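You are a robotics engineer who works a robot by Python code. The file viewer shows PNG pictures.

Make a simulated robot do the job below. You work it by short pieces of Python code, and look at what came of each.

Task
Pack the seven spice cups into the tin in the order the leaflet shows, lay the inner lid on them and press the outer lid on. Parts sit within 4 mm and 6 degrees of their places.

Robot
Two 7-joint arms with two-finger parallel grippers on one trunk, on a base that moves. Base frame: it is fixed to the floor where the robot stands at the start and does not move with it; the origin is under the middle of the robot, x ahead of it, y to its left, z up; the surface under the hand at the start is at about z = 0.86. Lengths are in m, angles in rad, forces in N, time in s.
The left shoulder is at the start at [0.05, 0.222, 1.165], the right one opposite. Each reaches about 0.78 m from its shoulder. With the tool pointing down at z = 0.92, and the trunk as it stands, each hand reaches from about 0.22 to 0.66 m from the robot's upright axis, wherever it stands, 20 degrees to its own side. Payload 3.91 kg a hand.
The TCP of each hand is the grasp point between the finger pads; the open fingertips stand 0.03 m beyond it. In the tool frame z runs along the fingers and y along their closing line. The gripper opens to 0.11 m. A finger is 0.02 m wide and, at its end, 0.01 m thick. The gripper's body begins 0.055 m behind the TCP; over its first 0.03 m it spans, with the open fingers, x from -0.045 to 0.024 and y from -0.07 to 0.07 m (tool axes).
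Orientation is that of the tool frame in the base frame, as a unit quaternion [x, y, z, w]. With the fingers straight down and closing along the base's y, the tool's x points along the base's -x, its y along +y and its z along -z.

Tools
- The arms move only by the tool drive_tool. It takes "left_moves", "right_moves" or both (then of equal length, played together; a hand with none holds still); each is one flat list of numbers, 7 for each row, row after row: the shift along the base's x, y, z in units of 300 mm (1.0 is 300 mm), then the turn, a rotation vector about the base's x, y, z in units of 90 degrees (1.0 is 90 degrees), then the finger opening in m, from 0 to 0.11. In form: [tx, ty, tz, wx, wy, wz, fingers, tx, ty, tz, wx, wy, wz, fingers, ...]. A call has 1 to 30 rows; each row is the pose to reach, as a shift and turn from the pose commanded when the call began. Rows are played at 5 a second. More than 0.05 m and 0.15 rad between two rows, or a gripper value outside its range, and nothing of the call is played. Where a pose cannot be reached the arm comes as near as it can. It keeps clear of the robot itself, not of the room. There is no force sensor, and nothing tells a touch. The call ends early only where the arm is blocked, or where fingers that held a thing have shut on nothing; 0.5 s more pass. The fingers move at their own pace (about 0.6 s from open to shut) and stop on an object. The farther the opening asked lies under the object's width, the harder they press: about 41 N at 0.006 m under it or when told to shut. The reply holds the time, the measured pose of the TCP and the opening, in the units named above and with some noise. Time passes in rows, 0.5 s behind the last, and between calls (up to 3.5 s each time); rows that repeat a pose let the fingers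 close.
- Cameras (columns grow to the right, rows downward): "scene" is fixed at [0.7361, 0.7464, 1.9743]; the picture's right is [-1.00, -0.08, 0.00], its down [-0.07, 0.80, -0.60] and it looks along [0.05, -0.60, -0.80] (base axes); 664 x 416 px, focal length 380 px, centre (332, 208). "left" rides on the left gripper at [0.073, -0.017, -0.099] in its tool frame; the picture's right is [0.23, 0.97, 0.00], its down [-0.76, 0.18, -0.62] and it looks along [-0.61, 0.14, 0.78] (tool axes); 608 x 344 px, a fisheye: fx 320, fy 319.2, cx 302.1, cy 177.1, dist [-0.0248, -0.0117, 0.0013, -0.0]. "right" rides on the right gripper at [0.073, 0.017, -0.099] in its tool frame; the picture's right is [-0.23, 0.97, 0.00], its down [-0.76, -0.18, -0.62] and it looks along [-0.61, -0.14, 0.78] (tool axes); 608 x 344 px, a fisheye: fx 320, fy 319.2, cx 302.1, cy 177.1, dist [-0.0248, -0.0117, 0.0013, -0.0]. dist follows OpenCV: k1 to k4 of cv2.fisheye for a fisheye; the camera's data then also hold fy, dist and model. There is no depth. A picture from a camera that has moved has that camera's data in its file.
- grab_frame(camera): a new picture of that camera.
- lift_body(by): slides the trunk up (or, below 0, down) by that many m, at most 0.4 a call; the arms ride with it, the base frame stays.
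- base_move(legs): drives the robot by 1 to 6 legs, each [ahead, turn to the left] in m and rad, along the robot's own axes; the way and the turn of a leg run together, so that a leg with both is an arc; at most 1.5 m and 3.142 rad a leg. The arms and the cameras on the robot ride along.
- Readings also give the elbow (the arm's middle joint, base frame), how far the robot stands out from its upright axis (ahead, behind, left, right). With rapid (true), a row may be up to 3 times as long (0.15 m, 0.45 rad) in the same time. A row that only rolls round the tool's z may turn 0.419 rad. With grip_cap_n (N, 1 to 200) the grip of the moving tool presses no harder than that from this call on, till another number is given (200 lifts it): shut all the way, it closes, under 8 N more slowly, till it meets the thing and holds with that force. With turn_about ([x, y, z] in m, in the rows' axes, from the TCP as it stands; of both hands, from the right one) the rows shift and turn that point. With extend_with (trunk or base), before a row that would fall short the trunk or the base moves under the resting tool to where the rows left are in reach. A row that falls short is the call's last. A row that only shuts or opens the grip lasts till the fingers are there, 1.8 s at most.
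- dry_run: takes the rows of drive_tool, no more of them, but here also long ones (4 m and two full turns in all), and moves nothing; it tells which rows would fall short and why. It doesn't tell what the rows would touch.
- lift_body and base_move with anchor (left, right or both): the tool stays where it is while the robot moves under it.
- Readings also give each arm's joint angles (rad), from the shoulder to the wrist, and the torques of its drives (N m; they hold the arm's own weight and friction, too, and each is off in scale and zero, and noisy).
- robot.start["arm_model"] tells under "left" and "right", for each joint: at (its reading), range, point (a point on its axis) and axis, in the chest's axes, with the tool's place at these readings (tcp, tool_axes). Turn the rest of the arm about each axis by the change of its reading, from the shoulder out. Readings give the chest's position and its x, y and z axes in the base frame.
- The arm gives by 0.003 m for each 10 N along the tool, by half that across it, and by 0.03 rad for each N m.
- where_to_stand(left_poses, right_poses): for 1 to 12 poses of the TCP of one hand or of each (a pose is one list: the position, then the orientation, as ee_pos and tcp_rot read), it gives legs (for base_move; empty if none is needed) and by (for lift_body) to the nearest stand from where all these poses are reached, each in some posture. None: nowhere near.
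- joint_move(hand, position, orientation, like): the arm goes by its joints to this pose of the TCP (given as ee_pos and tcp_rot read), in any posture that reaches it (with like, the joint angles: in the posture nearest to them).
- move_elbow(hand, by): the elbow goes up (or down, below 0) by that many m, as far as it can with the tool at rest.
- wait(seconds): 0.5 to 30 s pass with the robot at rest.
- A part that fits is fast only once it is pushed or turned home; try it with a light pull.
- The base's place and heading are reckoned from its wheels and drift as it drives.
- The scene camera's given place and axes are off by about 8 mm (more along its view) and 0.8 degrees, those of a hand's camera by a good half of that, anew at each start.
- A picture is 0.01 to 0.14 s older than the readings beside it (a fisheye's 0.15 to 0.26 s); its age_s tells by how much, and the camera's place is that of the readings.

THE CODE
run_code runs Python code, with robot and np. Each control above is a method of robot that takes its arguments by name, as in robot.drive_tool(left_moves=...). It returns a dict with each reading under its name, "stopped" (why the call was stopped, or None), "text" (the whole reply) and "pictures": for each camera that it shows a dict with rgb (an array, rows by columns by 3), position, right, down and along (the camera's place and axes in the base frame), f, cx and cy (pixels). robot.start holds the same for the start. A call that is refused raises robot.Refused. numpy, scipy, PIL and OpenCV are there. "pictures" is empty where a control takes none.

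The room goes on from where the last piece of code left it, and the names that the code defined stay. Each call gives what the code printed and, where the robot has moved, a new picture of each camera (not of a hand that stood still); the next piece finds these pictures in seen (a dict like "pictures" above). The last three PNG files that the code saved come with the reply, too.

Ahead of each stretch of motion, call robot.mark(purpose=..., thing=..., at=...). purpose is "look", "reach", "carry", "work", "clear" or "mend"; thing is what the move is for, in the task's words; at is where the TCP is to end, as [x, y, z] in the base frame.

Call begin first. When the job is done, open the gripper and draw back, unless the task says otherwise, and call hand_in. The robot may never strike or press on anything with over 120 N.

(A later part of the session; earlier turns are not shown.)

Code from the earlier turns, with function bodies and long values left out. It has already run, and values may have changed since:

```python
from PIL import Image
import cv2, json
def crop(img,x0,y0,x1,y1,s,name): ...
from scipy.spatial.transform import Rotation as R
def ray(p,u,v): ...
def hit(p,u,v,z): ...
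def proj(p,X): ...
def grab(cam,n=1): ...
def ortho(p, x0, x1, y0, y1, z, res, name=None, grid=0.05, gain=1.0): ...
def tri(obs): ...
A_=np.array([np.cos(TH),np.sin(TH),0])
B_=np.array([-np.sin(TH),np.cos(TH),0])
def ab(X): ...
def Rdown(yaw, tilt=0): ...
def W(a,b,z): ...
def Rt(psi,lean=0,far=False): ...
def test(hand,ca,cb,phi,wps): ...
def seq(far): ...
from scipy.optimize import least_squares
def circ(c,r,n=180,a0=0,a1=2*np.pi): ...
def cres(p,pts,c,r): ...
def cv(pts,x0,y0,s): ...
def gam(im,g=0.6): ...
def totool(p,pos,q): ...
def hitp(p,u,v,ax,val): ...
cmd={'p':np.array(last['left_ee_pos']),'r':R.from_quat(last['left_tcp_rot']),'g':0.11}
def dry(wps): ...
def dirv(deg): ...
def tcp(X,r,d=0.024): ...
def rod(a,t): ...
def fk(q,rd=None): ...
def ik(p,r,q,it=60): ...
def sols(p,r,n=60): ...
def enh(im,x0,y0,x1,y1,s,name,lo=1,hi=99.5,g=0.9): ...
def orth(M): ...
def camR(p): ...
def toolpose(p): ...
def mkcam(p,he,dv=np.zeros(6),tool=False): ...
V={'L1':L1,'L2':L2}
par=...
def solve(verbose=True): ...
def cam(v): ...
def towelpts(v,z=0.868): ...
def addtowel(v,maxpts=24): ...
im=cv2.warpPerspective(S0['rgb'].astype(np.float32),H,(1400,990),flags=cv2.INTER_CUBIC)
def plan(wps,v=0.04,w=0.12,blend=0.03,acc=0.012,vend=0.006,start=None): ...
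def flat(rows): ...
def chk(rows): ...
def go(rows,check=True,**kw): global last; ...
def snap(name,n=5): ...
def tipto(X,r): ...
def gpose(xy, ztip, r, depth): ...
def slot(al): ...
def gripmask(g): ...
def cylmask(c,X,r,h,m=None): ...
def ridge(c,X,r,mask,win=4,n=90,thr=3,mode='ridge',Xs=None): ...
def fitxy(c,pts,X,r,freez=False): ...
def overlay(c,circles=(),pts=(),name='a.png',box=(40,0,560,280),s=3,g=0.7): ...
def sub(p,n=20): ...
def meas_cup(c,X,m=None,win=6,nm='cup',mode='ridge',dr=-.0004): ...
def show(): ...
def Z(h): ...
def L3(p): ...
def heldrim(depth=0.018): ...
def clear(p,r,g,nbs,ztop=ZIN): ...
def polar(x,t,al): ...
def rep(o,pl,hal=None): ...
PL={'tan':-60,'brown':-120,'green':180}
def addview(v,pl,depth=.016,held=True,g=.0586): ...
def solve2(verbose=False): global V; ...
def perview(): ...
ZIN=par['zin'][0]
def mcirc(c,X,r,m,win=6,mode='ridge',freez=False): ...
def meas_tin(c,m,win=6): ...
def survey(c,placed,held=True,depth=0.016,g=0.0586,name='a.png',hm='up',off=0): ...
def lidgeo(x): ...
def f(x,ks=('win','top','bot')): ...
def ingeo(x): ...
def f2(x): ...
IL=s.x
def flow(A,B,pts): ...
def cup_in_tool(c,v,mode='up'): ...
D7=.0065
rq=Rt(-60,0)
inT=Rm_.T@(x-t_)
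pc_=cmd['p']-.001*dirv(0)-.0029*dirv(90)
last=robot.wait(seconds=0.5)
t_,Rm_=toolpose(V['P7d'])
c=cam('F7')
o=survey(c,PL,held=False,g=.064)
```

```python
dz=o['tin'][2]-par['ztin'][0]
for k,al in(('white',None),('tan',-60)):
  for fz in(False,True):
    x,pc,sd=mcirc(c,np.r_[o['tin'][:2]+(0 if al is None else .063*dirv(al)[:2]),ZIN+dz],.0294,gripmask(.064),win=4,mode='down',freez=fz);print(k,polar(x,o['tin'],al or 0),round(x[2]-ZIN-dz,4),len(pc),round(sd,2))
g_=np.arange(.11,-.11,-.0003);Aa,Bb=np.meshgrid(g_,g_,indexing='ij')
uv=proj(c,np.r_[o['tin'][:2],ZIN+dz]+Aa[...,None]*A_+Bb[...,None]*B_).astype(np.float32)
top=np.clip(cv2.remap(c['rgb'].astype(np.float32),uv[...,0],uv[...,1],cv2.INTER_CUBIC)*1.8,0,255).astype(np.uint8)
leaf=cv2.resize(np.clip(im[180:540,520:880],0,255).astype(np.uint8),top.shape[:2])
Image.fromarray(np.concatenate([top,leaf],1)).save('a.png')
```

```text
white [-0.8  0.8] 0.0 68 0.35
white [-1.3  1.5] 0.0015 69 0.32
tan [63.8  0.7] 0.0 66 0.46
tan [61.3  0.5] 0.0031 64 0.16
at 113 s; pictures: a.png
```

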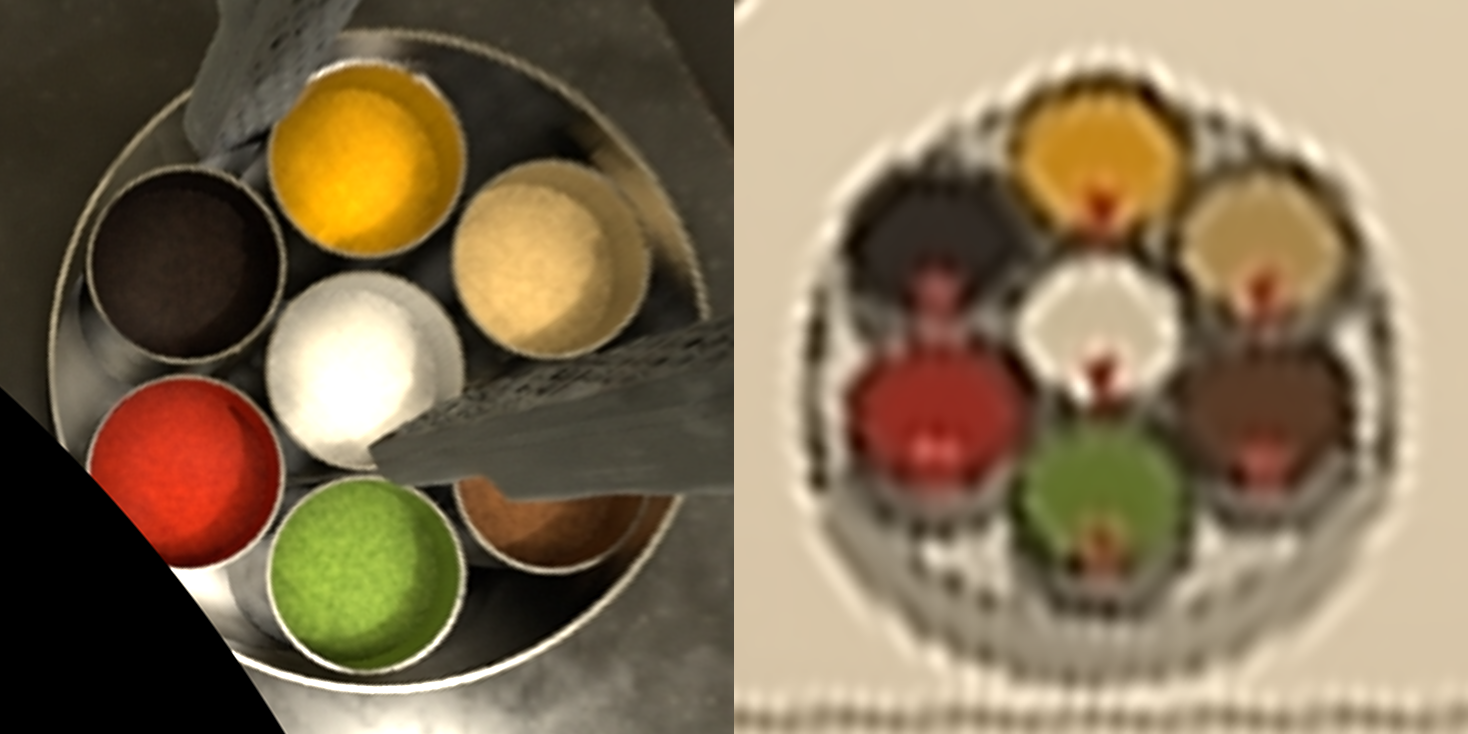

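```python
rp=Rt(-20,-5);G=gpose(IL[:2],0.871,rp,.018)
rq=Rt(-20,-5);T=gpose(par['tin'],0.91,rq,.018)
rows=plan([(W(0.74,0.0,0.99),Rt(-40,-3),.05),(G+Z(.058)-.03*B_,rp,.05),(G+Z(.03),rp,.05)],blend=.025,vend=.001)
t=dry([x[:2] for x in rows[::2]]+[(G,rp),(G+Z(.04),rp),(W(0.76,0.0,0.99),rp),(T+Z(.04),rq),(T,rq)]);print(len(rows),t);assert 'every' in t
robot.mark(purpose='reach',thing='inner lid',at=L3(G))
go(rows)
snap('A8');c=cam('A8');g=ingeo(IL)
overlay(c,[circ(np.r_[IL[:2],z],r_,n) for (z,r_),n in zip(g.values(),(120,24,16))],[],box=(90,0,500,250),s=4,g=.8)
```

```text
24 every row is in reach
24 rows; stopped: None | err mm [ 1.5  0.4 -0.2] deg [0.04 0.17 0.18] grip 0.0493 
 q [1.346, 2.534, -1.792, 1.545, 1.745, -1.314, -0.367] elbow [0.42  0.373 1.214] chest [0.1554, -0.0643, 1.166] 
 tq [-5.23, 2.77, 6.18, -1.43, -0.1, -0.06, -0.01]
A8 cam-pose err [-0.3 -1.1 -0.6] fk err [ 1.3 -0.8  1.3]
at 118 s; pictures: scene, left, a.png
```

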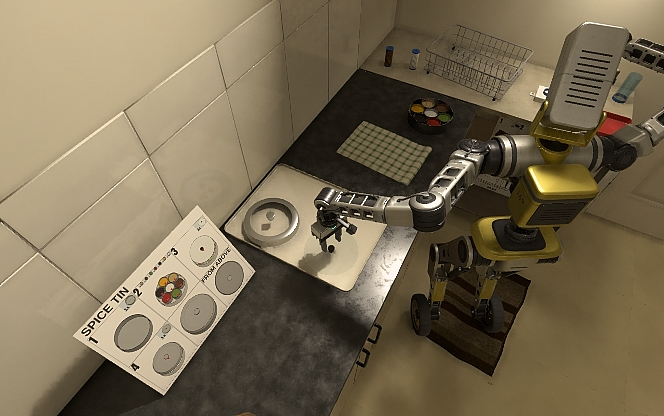

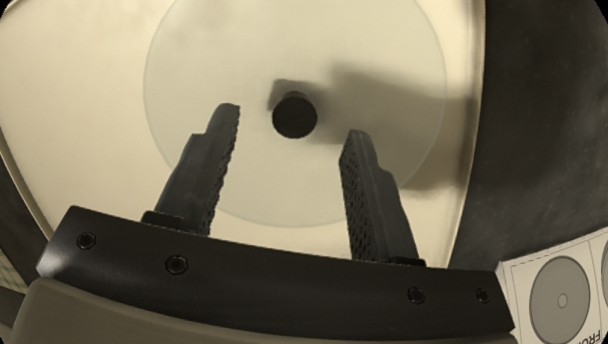

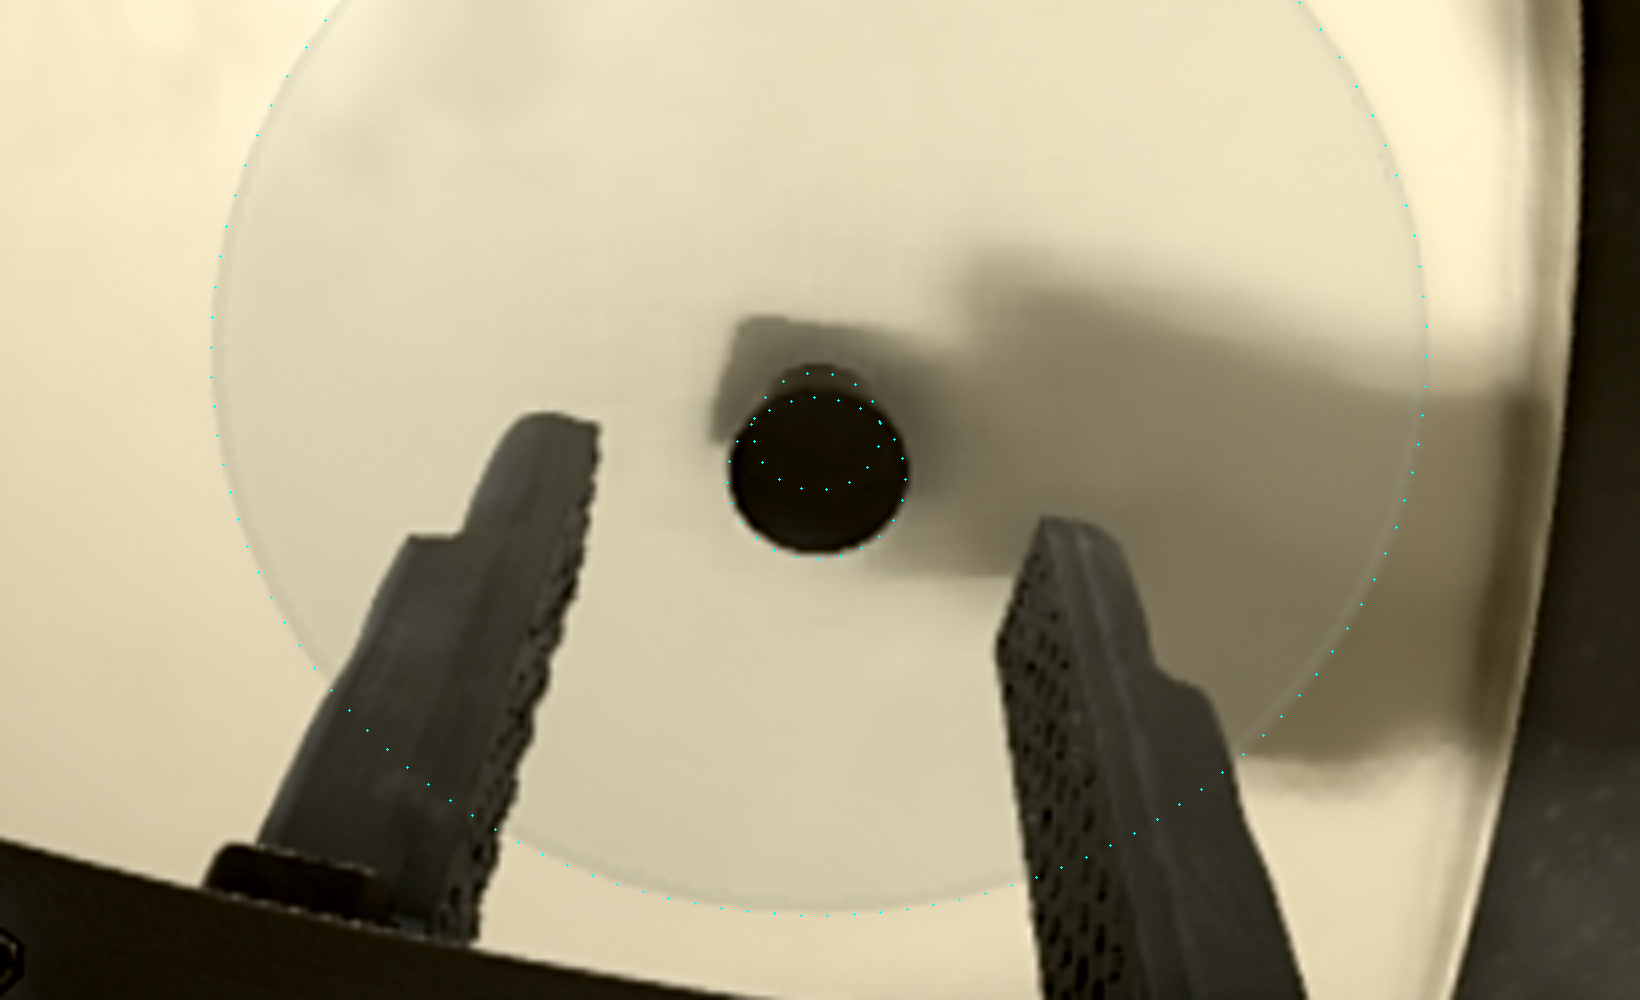

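```python
ILxy=IL[:2]+[-.0006,.0008];G=gpose(ILxy,0.8715,rp,.018)
go(plan([(G,rp,0.036)],vend=.003,acc=.008)+[(G,rp,0.013)],grip_cap_n=30)
snap('G8')
assert 0.015<last['left_grip_width']<0.026
T=gpose(par['tin'],0.8715+0.040,rq,.018)
for am in(0.74,0.77,0.80,0.71):
    carry=plan([(G+Z(.045),rp,0.013),(W(am,0.02,G[2]+0.08),rp,0.013),(T+Z(.04)+.08*dirv(70),rq,0.013),(T+Z(.028),rq,0.013)],blend=0.025,vend=.001,acc=.01)
    t=chk(carry+[(T,rq,.013)]);print(am,len(carry),t[:150])
    if 'every' in t:break
assert 'every' in t
robot.mark(purpose='carry',thing='inner lid',at=L3(T))
go(carry)
snap('C8');c=cam('C8')
held=np.r_[ILxy,IL[2]]+cmd['p']-G
overlay(c,[circ(held,IL[3],60),circ(np.r_[par['tin'],par['ztin']],.0949,120)],[],box=(60,0,540,290),s=3,g=.7)
enh(V['G8']['rgb'],60,0,540,290,3,'b.png',lo=30,g=1.5);
```

```text
5 rows; stopped: None | err mm [-0.5 -0.1 -1.2] deg [-0.02  0.32  0.19] grip 0.0226 
 q [1.393, 2.515, -1.878, 1.531, 1.712, -1.255, -0.361] elbow [0.426 0.374 1.198] chest [0.1553, -0.0642, 1.166] 
 tq [-5.29, 2.44, 6.1, -0.96, 0.03, -0.14, -0.04]
G8 cam-pose err [-0.6 -0.  -0.9] fk err [-0.5  0.2  0.7]
0.74 27 every row is in reach
27 rows; stopped: None | err mm [-0.3  0.1 -0.4] deg [0.08 0.28 0.08] grip 0.0226 
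 q [1.407, 0.358, -1.215, 0.918, 1.351, -1.74, 1.192] elbow [ 0.603 -0.117  1.123] chest [0.1553, -0.0644, 1.1661] 
 tq [16.19, 0.83, 5.28, 2.15, 0.0, -0.01, 0.05]
C8 cam-pose err [-0.7  0.5  0.6] fk err [-0.1 -0.   1.4]
at 126 s; pictures: scene, left, a.png, b.png
```

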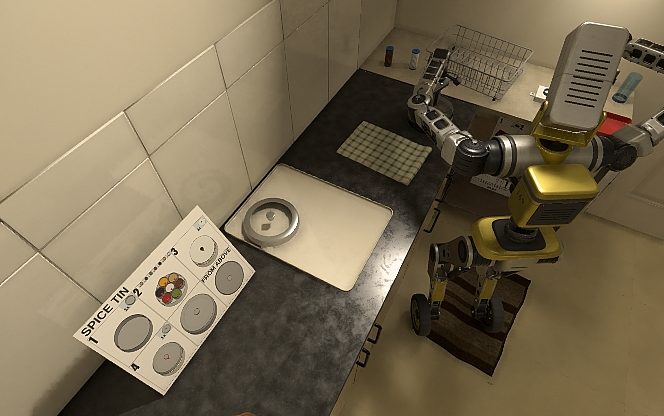

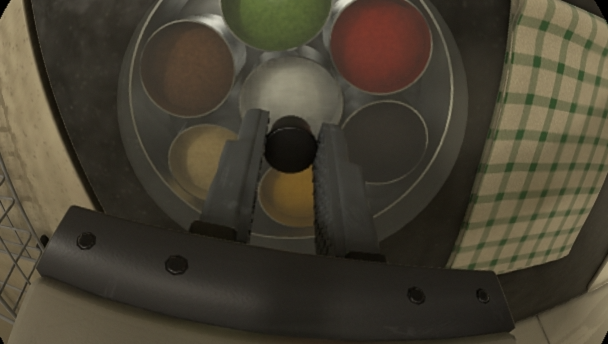

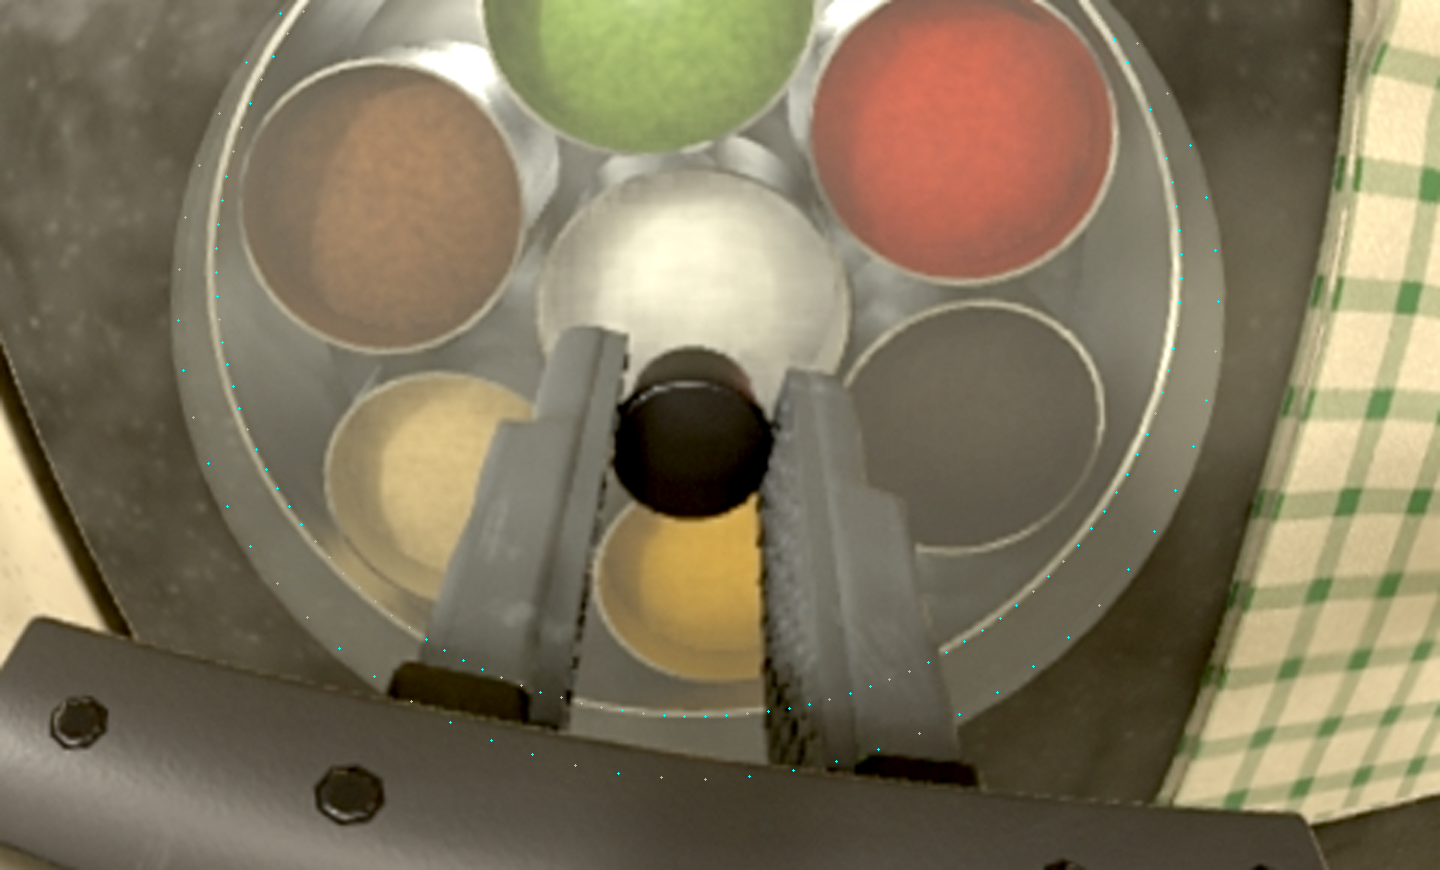

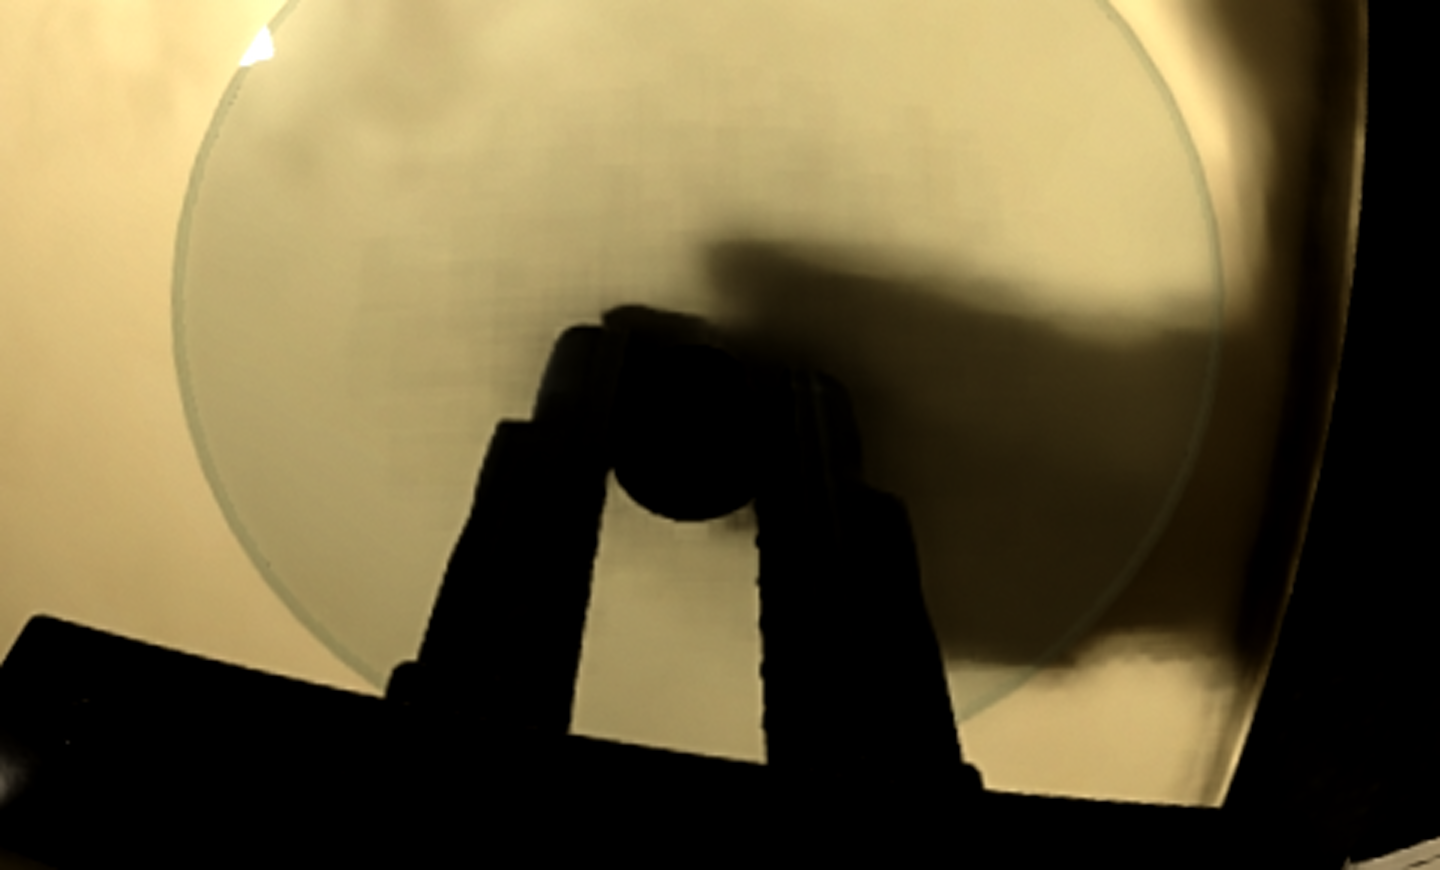

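```python
m=gripmask(.0226);xt,pt=meas_tin(c,m)
pe=ridge(c,held,IL[3]+.001,m,win=5,n=120,mode='down',thr=2)
for z in(0,.002):
    s=least_squares(lambda x:cres(c,pe,np.r_[x[:2],held[2]+z],x[2]),np.r_[held[:2],.091],loss='cauchy',x_scale=.001);print(z,(s.x[:2]-xt[:2])*1000,s.x[2],np.median(np.abs(s.fun)),len(pe))
d=np.clip(xt[:2]-s.x[:2],-.002,.002)*.7
T=np.r_[T[:2]+d,G[2]+.0378]
go(plan([(T+Z(.018),rq,.013),(T,rq,.013)],v=0.012,blend=0.003,vend=0.002,acc=0.005))
snap('P8');c=cam('P8');o=survey(c,PL,held=False,g=.0226);rep(o,PL)
enh(V['P8']['rgb'],90,0,500,270,4,'b.png',g=.7);
```

```text
tin d [-1.2 -0.8 -0. ] 114 0.1
0 [2.3824 0.0124] 0.09213180634947028 0.11334461215406211 59
0.002 [1.5697 0.5313] 0.09081066452029588 0.11334461683884423 59
5 rows; stopped: None | err mm [ 1.8 -0.   5.6] deg [-0.34  0.45  0.2 ] grip 0.0226 
 q [1.384, 0.36, -1.264, 0.908, 1.37, -1.677, 1.187] elbow [ 0.607 -0.114  1.117] chest [0.1557, -0.0626, 1.1651] 
 tq [10.56, -0.55, 3.19, 0.47, -0.12, 0.58, -0.03]
P8 cam-pose err [ 1.6 -0.1  6. ] fk err [1.2 1.1 7.1]
tin d [ 1.6  0.1 -0.1] 98 0.13
{'tan': array([64. ,  0.4]), 'brown': array([64. ,  0.1]), 'green': array([62.1, -0.6]), 'red': array([63.6,  0.3]), 'black': array([62.3,  0.5]), 'yellow': array([62.4,  0. ]), 'white': array([-0.9,  1.1])} held
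at 127 s; pictures: scene, left, a.png, b.png
```

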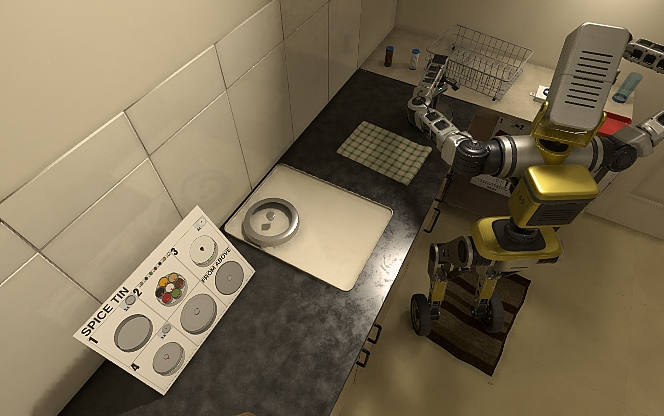

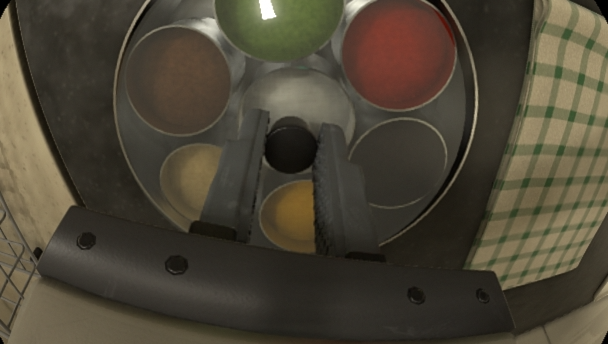

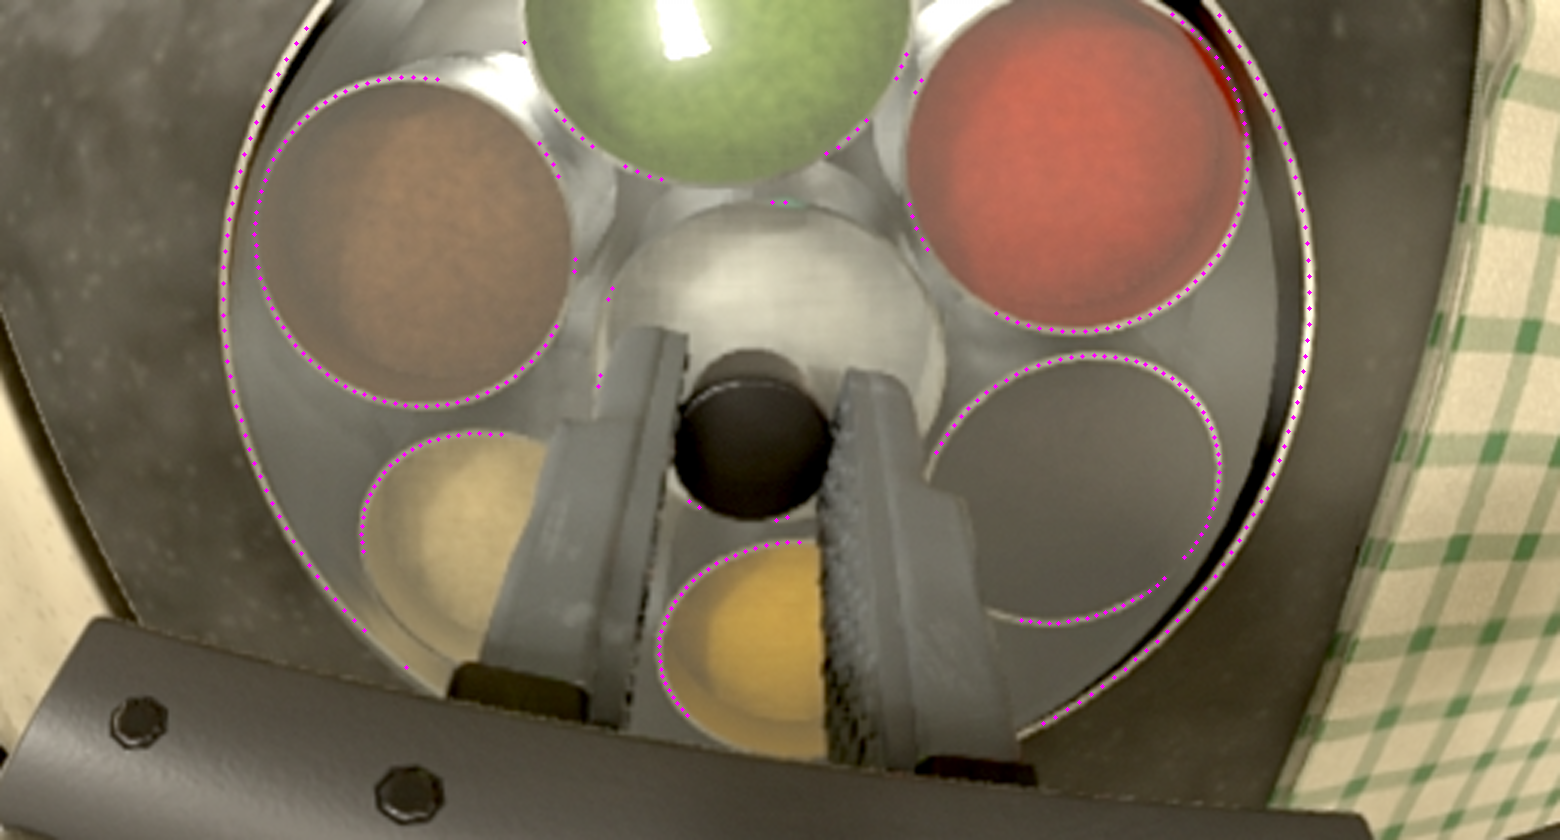

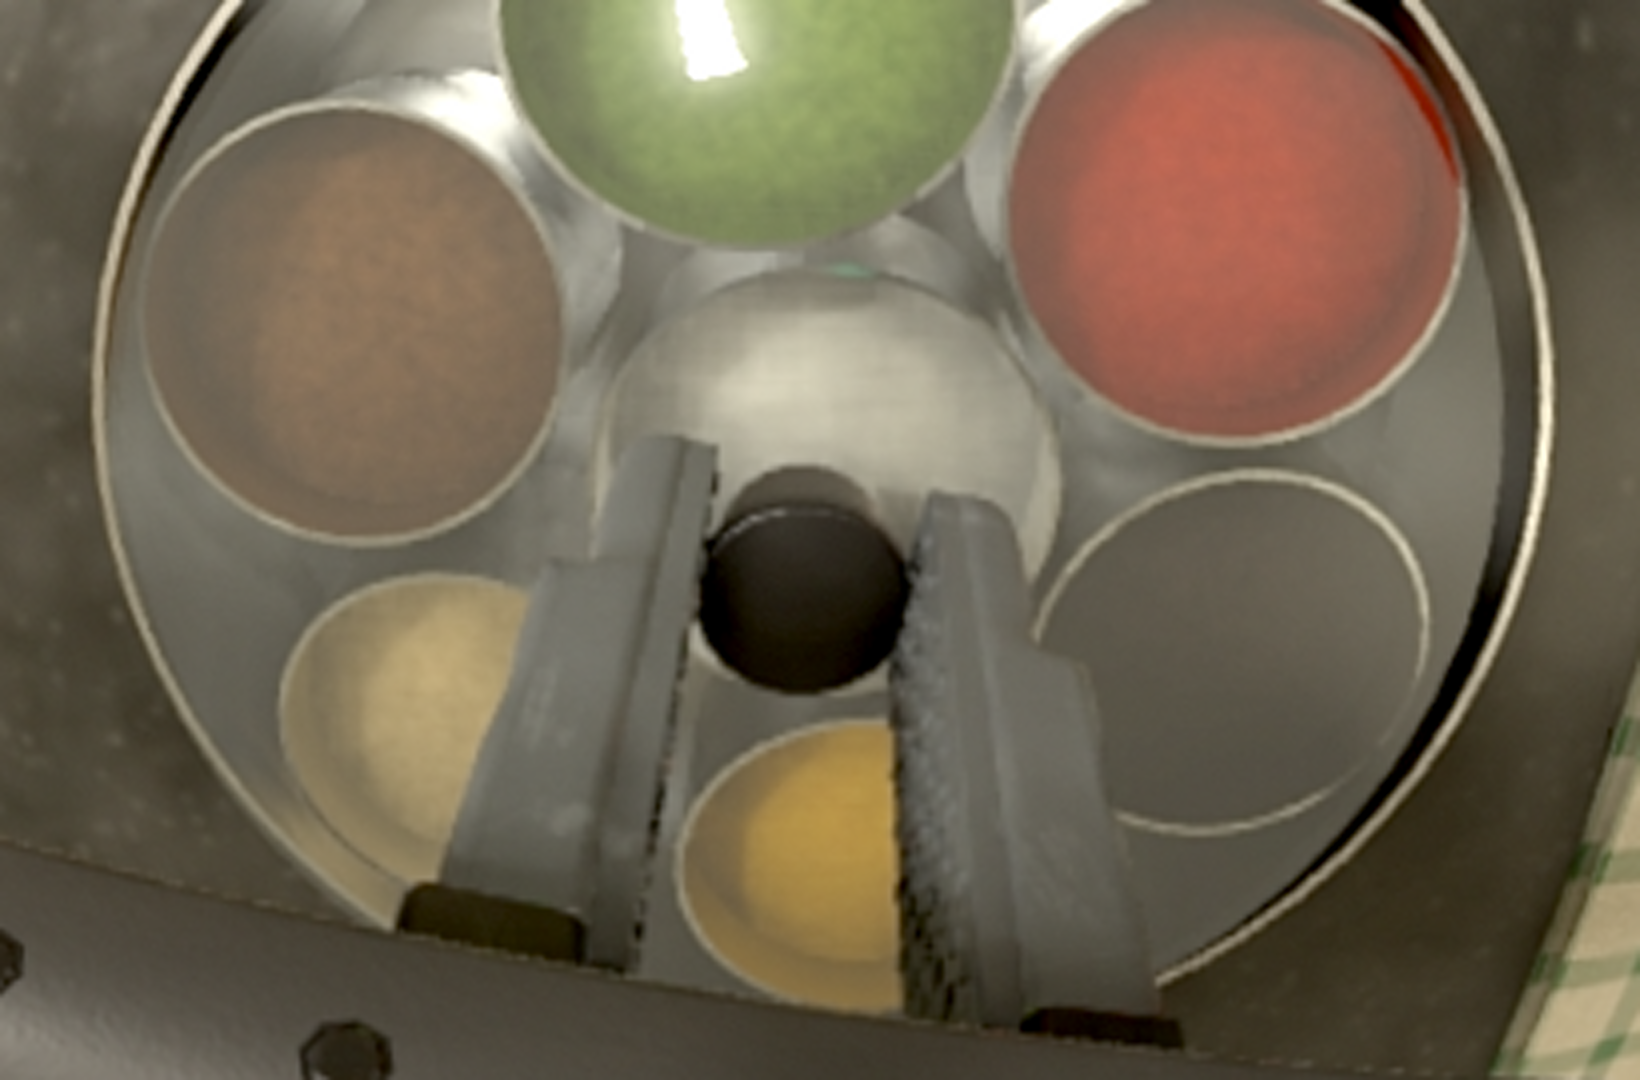

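```python
pe2=cv([(1385,45),(1440,135),(1480,240),(1502,370),(1495,500),(1458,640),(1390,765),(1300,875),(1240,925),(240,12),(190,85),(145,180),(118,275)],90,0,4)
def tiltres(c,pts,x,r):
    rr=R.from_rotvec([x[3],x[4],0]).inv();q=dict(c);C0=np.array(x[:3])
    q['position']=rr.apply(c['position']-C0)
    for k in('right','down','along'): q[k]=rr.apply(c[k])
    return cres(q,pts,np.zeros(3),r)
for r_ in(.0905,.092,.0935):
    s=least_squares(lambda x:tiltres(cam('C8'),pe,x,r_),np.r_[held,0,0],x_scale=[.001]*3+[.01]*2,loss='cauchy');print('C8',r_,polar(s.x,xt,0),round(s.x[2]-xt[2],4),np.degrees(s.x[3:]),np.median(np.abs(s.fun)))
    s=least_squares(lambda x:np.r_[tiltres(c,pe2,x,r_),x[3:]/.1],np.r_[o['tin'],0,0],x_scale=[.001]*3+[.01]*2);print('P8',r_,polar(s.x,o['tin'],0),round(s.x[2]-o['tin'][2],4),np.degrees(s.x[3:]),np.std(s.fun))
    x,_,sd=fitxy(c,pe2,o['tin'],r_,True);print('  level',polar(x,o['tin'],0),round(x[2]-o['tin'][2],4),sd)
R3=grab('right',8);enh(R3['rgb'],530,60,608,190,8,'a.png',g=.7)
print(flow(V['C8'],V['P8'],[(290,116),(290,173),(290,127)]))
enh(V['P8']['rgb'],105,90,205,240,8,'b.png',g=.9);
```

```text
C8 0.0905 [1.2 1. ] 0.0266 [0.2243 0.206 ] 0.09334225233003106
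P8 0.0905 [-2.7 -3.1] 0.0015 [-1.5909 -3.5111] 0.28952708778127934
  level [ 0.1 -3.1] 0.0021 0.4184930373115941
C8 0.092 [2.3 0.9] 0.0244 [0.2243 0.206 ] 0.09334236095110814
P8 0.092 [-1.6 -3.3] -0.0008 [-1.5909 -3.5111] 0.28952708393901716
  level [ 1.1 -3.3] -0.0002 0.4184973005272114
C8 0.0935 [3.4 0.7] 0.0221 [0.2243 0.206 ] 0.09334256835372674
P8 0.0935 [-0.6 -3.5] -0.0031 [-1.5909 -3.5111] 0.28952708643148517
  level [ 2.2 -3.5] -0.0024 0.4184987420571517
[[ -0.41   0.79]
 [140.95  -4.57]
 [ -2.97   0.41]]
at 127 s; pictures: a.png, b.png
```

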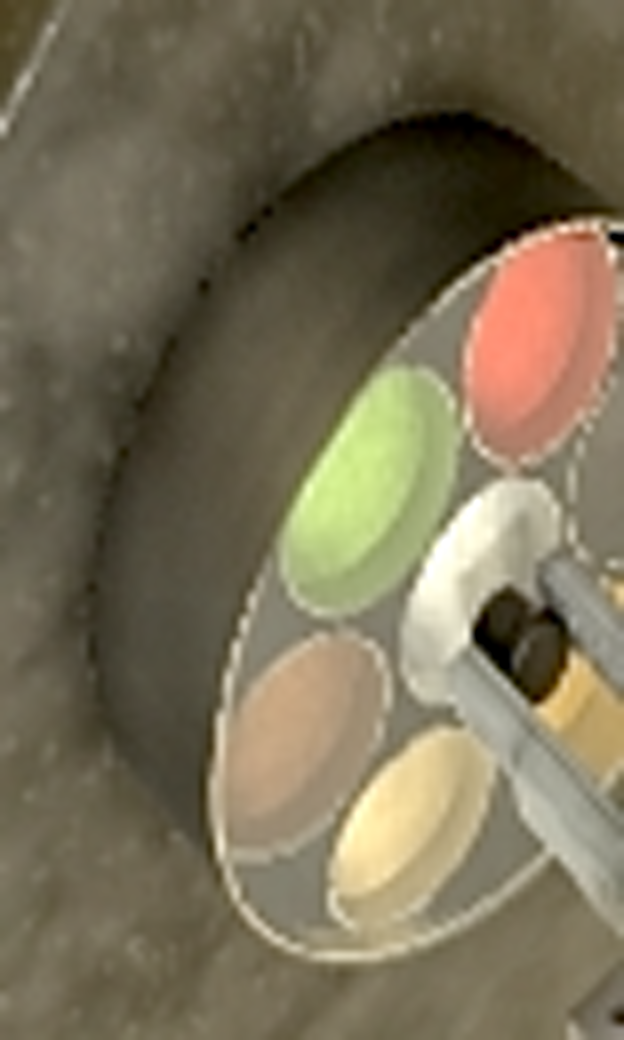

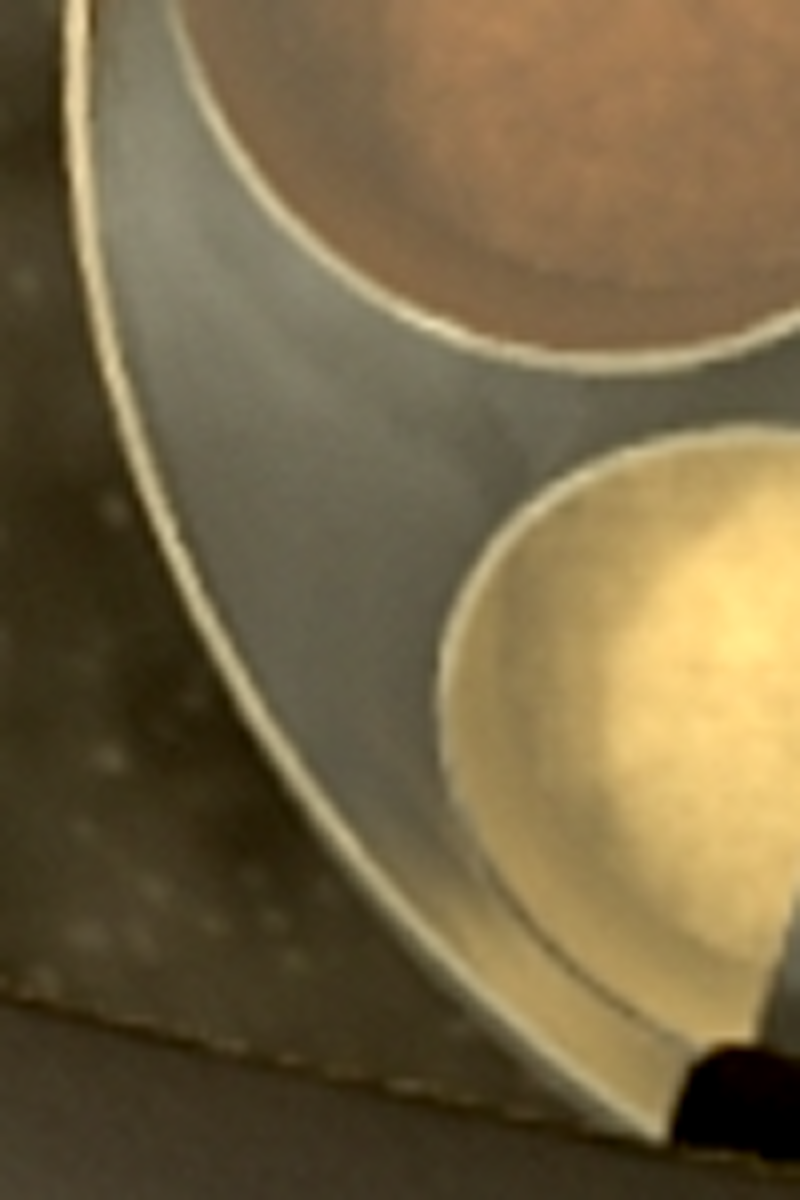

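```python
RL=.0913
x8,_,_=fitxy(cam('C8'),pe,held,RL,True);t_,Rm_=toolpose(V['C8']);lidT=Rm_.T@(x8-t_);print(lidT*1000)
t_,Rm_=toolpose(V['P8']);lx=t_+Rm_@lidT;print(polar(lx,o['tin'],0),(lx[2]-o['tin'][2])*1000)
# target from the unloaded relation between command and camera pose
tinxy=(o['tin'][:2]+par['tin']+[.0005,0])/2
T2=np.r_[tinxy-rq.apply(lidT)[:2]-[-.0007,.0005],T[2]];print((T2-T)*1000)
robot.mark(purpose='mend',thing='inner lid',at=L3(T2+Z(.002)))
go([(T+Z(.008),rq,.013),((T+T2)/2+Z(.013),rq,.013),(T2+Z(.014),rq,.013)])
last=robot.wait(seconds=0.5)
snap('P8b');c=cam('P8b');o=survey(c,PL,held=False,g=.0226);rep(o,PL)
t_,Rm_=toolpose(V['P8b']);lx=t_+Rm_@lidT;print('lid',polar(lx,o['tin'],0),(lx[2]-o['tin'][2])*1000)
overlay(c,[circ(lx,RL,60)],[],box=(90,0,500,270),s=4,g=.7)
```

```text
[-3.1202  0.2885 35.8255]
[ 0.9 -1.6] 0.6181008481820349
[1.3267 0.9924 0.    ]
3 rows; stopped: None | err mm [-1.2 -0.6 -0.7] deg [-0.02  0.31  0.23] grip 0.0226 
 q [1.396, 0.365, -1.257, 0.918, 1.372, -1.698, 1.194] elbow [ 0.605 -0.112  1.119] chest [0.1557, -0.0647, 1.1626] 
 tq [16.05, 0.86, 5.67, 1.49, 0.1, -0.08, -0.02]
P8b cam-pose err [-1.1 -0.2 -0.5] fk err [ 0.8 -0.6 -1.3]
tin d [-0.3  0.5 -0.3] 104 0.11
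{'tan': array([64. ,  0.3]), 'brown': array([64.,  0.]), 'green': array([62.2, -0.6]), 'red': array([63.3,  0.3]), 'black': array([62.3,  0.5]), 'yellow': array([62.2,  0.1]), 'white': array([-0.7,  2. ])} held 
lid [ 1.2 -0.6] 8.292642447555455
at 129 s; pictures: scene, left, a.png
```

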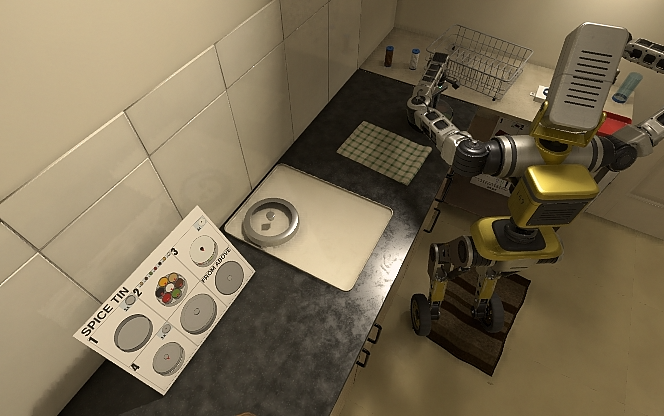

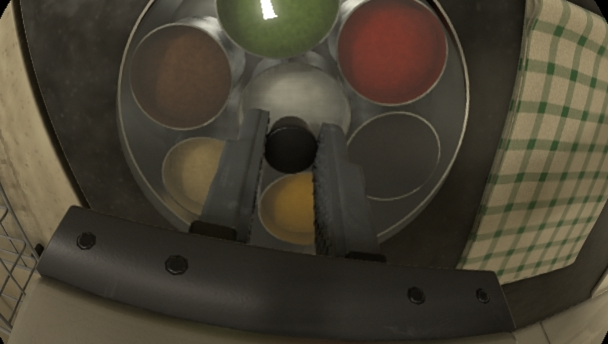

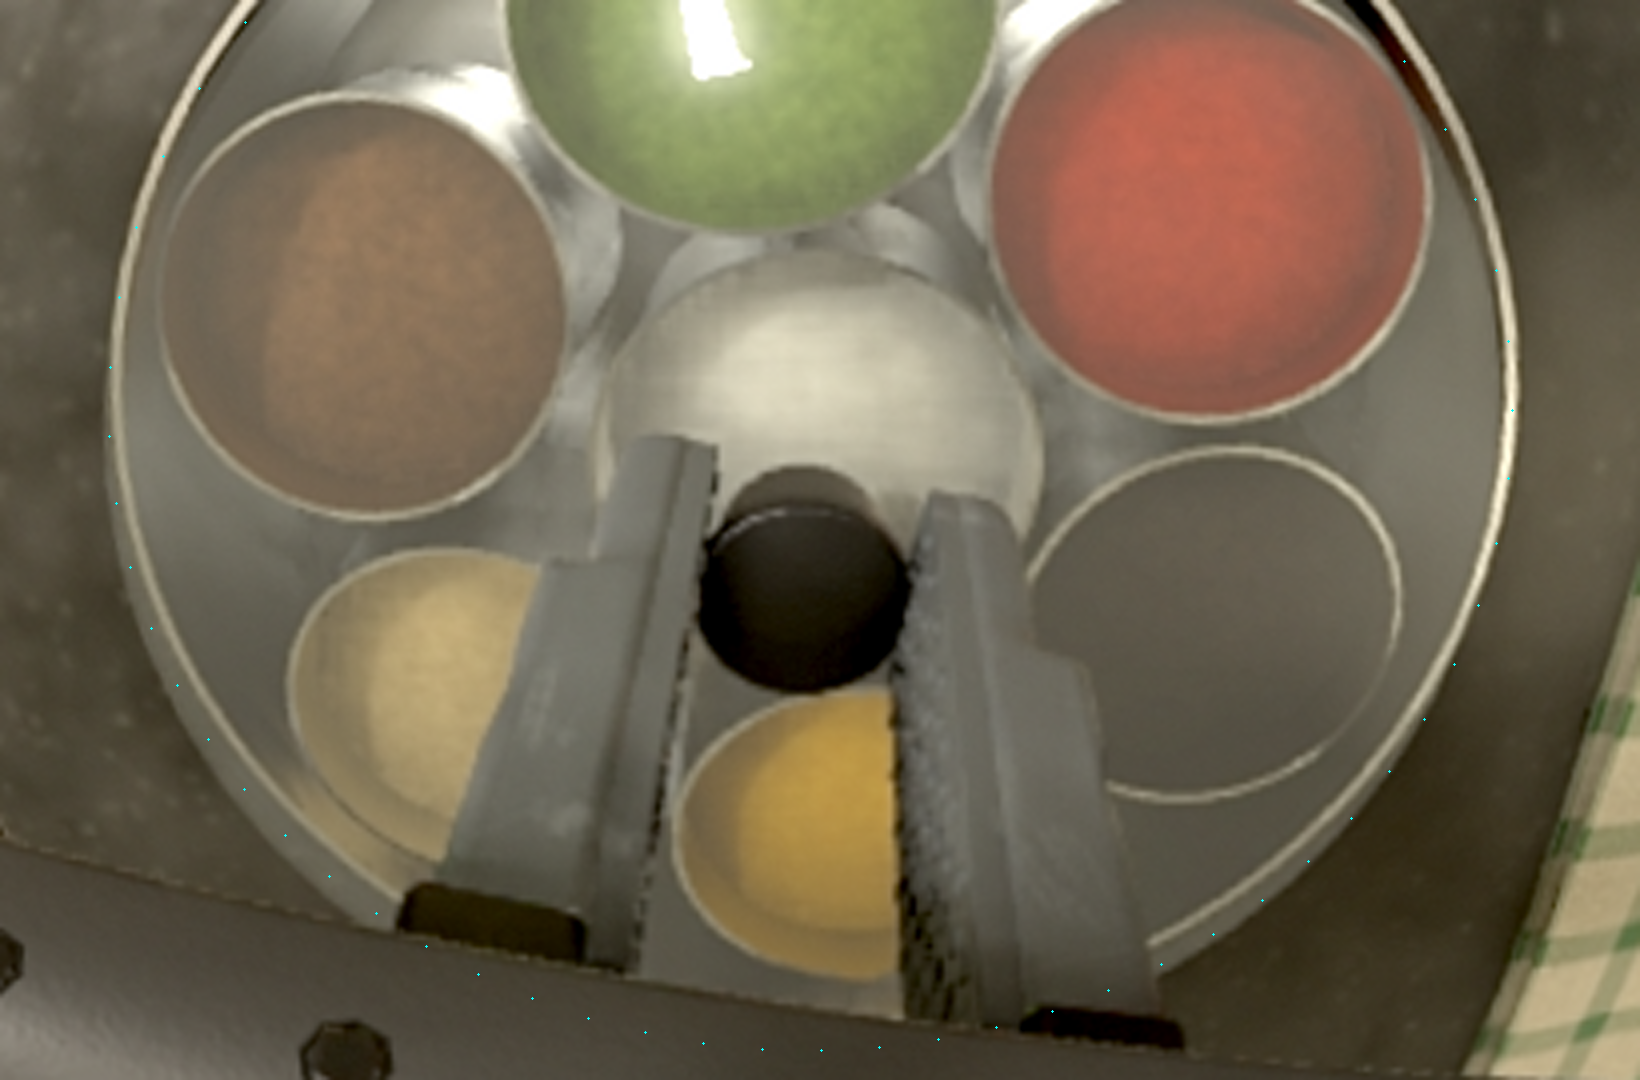

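```python
EP={}
for v,g_w in(('G1',.0586),('G2',.0586),('G3',.0586),('G4',.0586),('G8',.0226)):
    cc=cam(v);mm=gripmask(g_w)
    cc=dict(cc);cc['rgb']=np.repeat(cc['rgb'][...,:1],3,2)
    p_=ridge(cc,np.r_[ILxy,.8648],.0908,mm,win=4,n=160,mode='up',thr=1.2)
    if len(p_)>8:
        x,p_,sd=fitxy(cc,p_,np.r_[ILxy,.8648],.0908,True);EP[v]=p_;print(v,len(p_),round(sd,2),x)
vs=list(EP)
def f3(x):
    res=[]
    for i,v in enumerate(vs):
        dv=x[4+6*i:10+6*i];cc=mkcam(V[v],par['he'],dv);res+=[cres(cc,sub(EP[v],20),x[:3],x[3])/.5,dv/np.r_[[.0007]*3,[.002]*3]]
    return np.concatenate(res)
s=least_squares(f3,np.r_[ILxy,.8648,.091,np.zeros(6*len(vs))],x_scale=.001,loss='soft_l1');print(s.x[:4],np.sqrt(np.diag(np.linalg.inv(s.jac.T@s.jac)))[:4]*1000)
pe3=cv([(262,0),(225,50),(112,500),(140,620),(200,750),(270,845),(345,915),(1345,5),(1410,95),(1455,175),(1430,705),(1350,820),(1260,902),(1180,958)],90,0,4)
for r_ in(.091,.092,.093):
    s2=least_squares(lambda x:np.r_[tiltres(c,pe3,x,r_),x[3:]/.1],np.r_[lx,0,0],x_scale=[.001]*3+[.01]*2);print(r_,polar(s2.x,o['tin'],0),round(s2.x[2]-o['tin'][2],4),np.degrees(s2.x[3:]),np.std(s2.fun))
```

```text
G1 15 0.34 [0.7882 0.1039 0.8555]
G2 30 0.31 [0.7817 0.0966 0.8644]
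G3 99 0.19 [0.7786 0.0982 0.8663]
G8 59 0.14 [0.7794 0.0978 0.8654]
[0.78   0.0978 0.8649 0.0912] [0.6444 0.5534 0.8639 0.478 ]
0.091 [ 0.7 -1. ] 0.0086 [-2.0961 -1.4836] 0.5579746919999957
0.092 [ 1.4 -1.1] 0.0071 [-2.0961 -1.4836] 0.557974698335334
0.093 [ 2.2 -1.3] 0.0056 [-2.0961 -1.4836] 0.5579746983427434
at 129 s; pictures: none, as the robot has not moved
```

```python
T3=cmd['p']-.0011*A_+.0012*B_-Z(.0128)
robot.mark(purpose='carry',thing='inner lid',at=L3(T3))
go([(T3+Z(.011),rq,.013),(T3+Z(.008),rq,.013),(T3+Z(.005),rq,.013),(T3+Z(.002),rq,.013),(T3,rq,.013)])
snap('P8c');c=cam('P8c');o=survey(c,PL,held=False,g=.0226);rep(o,PL)
t_,Rm_=toolpose(V['P8c']);lx=t_+Rm_@lidT;print('lid',polar(lx,o['tin'],0),(lx[2]-o['tin'][2])*1000)
overlay(c,[circ(lx,RL,60)],[],box=(90,0,500,270),s=4,g=.7)
```

```text
5 rows; stopped: None | err mm [0.3 0.1 1.5] deg [0.36 0.04 0.17] grip 0.0226 
 q [1.375, 0.365, -1.26, 0.923, 1.363, -1.686, 1.196] elbow [ 0.606 -0.113  1.115] chest [0.1556, -0.0645, 1.1627] 
 tq [14.51, 0.06, 4.51, 1.11, 0.11, 0.01, 0.0]
P8c cam-pose err [-0.5 -0.6  1.9] fk err [0.3 0.3 0.2]
tin d [ 0.9 -0.5  0. ] 99 0.1
{'tan': array([63.9, -0. ]), 'brown': array([64.2, -0.3]), 'green': array([62.5, -0.5]), 'red': array([63.4,  0.5]), 'black': array([62.2,  0.6]), 'yellow': array([62.3, -0.3]), 'white': array([1.2, 0.2])} held 
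lid [-0.6  1. ] -2.419578587425808
at 130 s; pictures: scene, left, a.png
```

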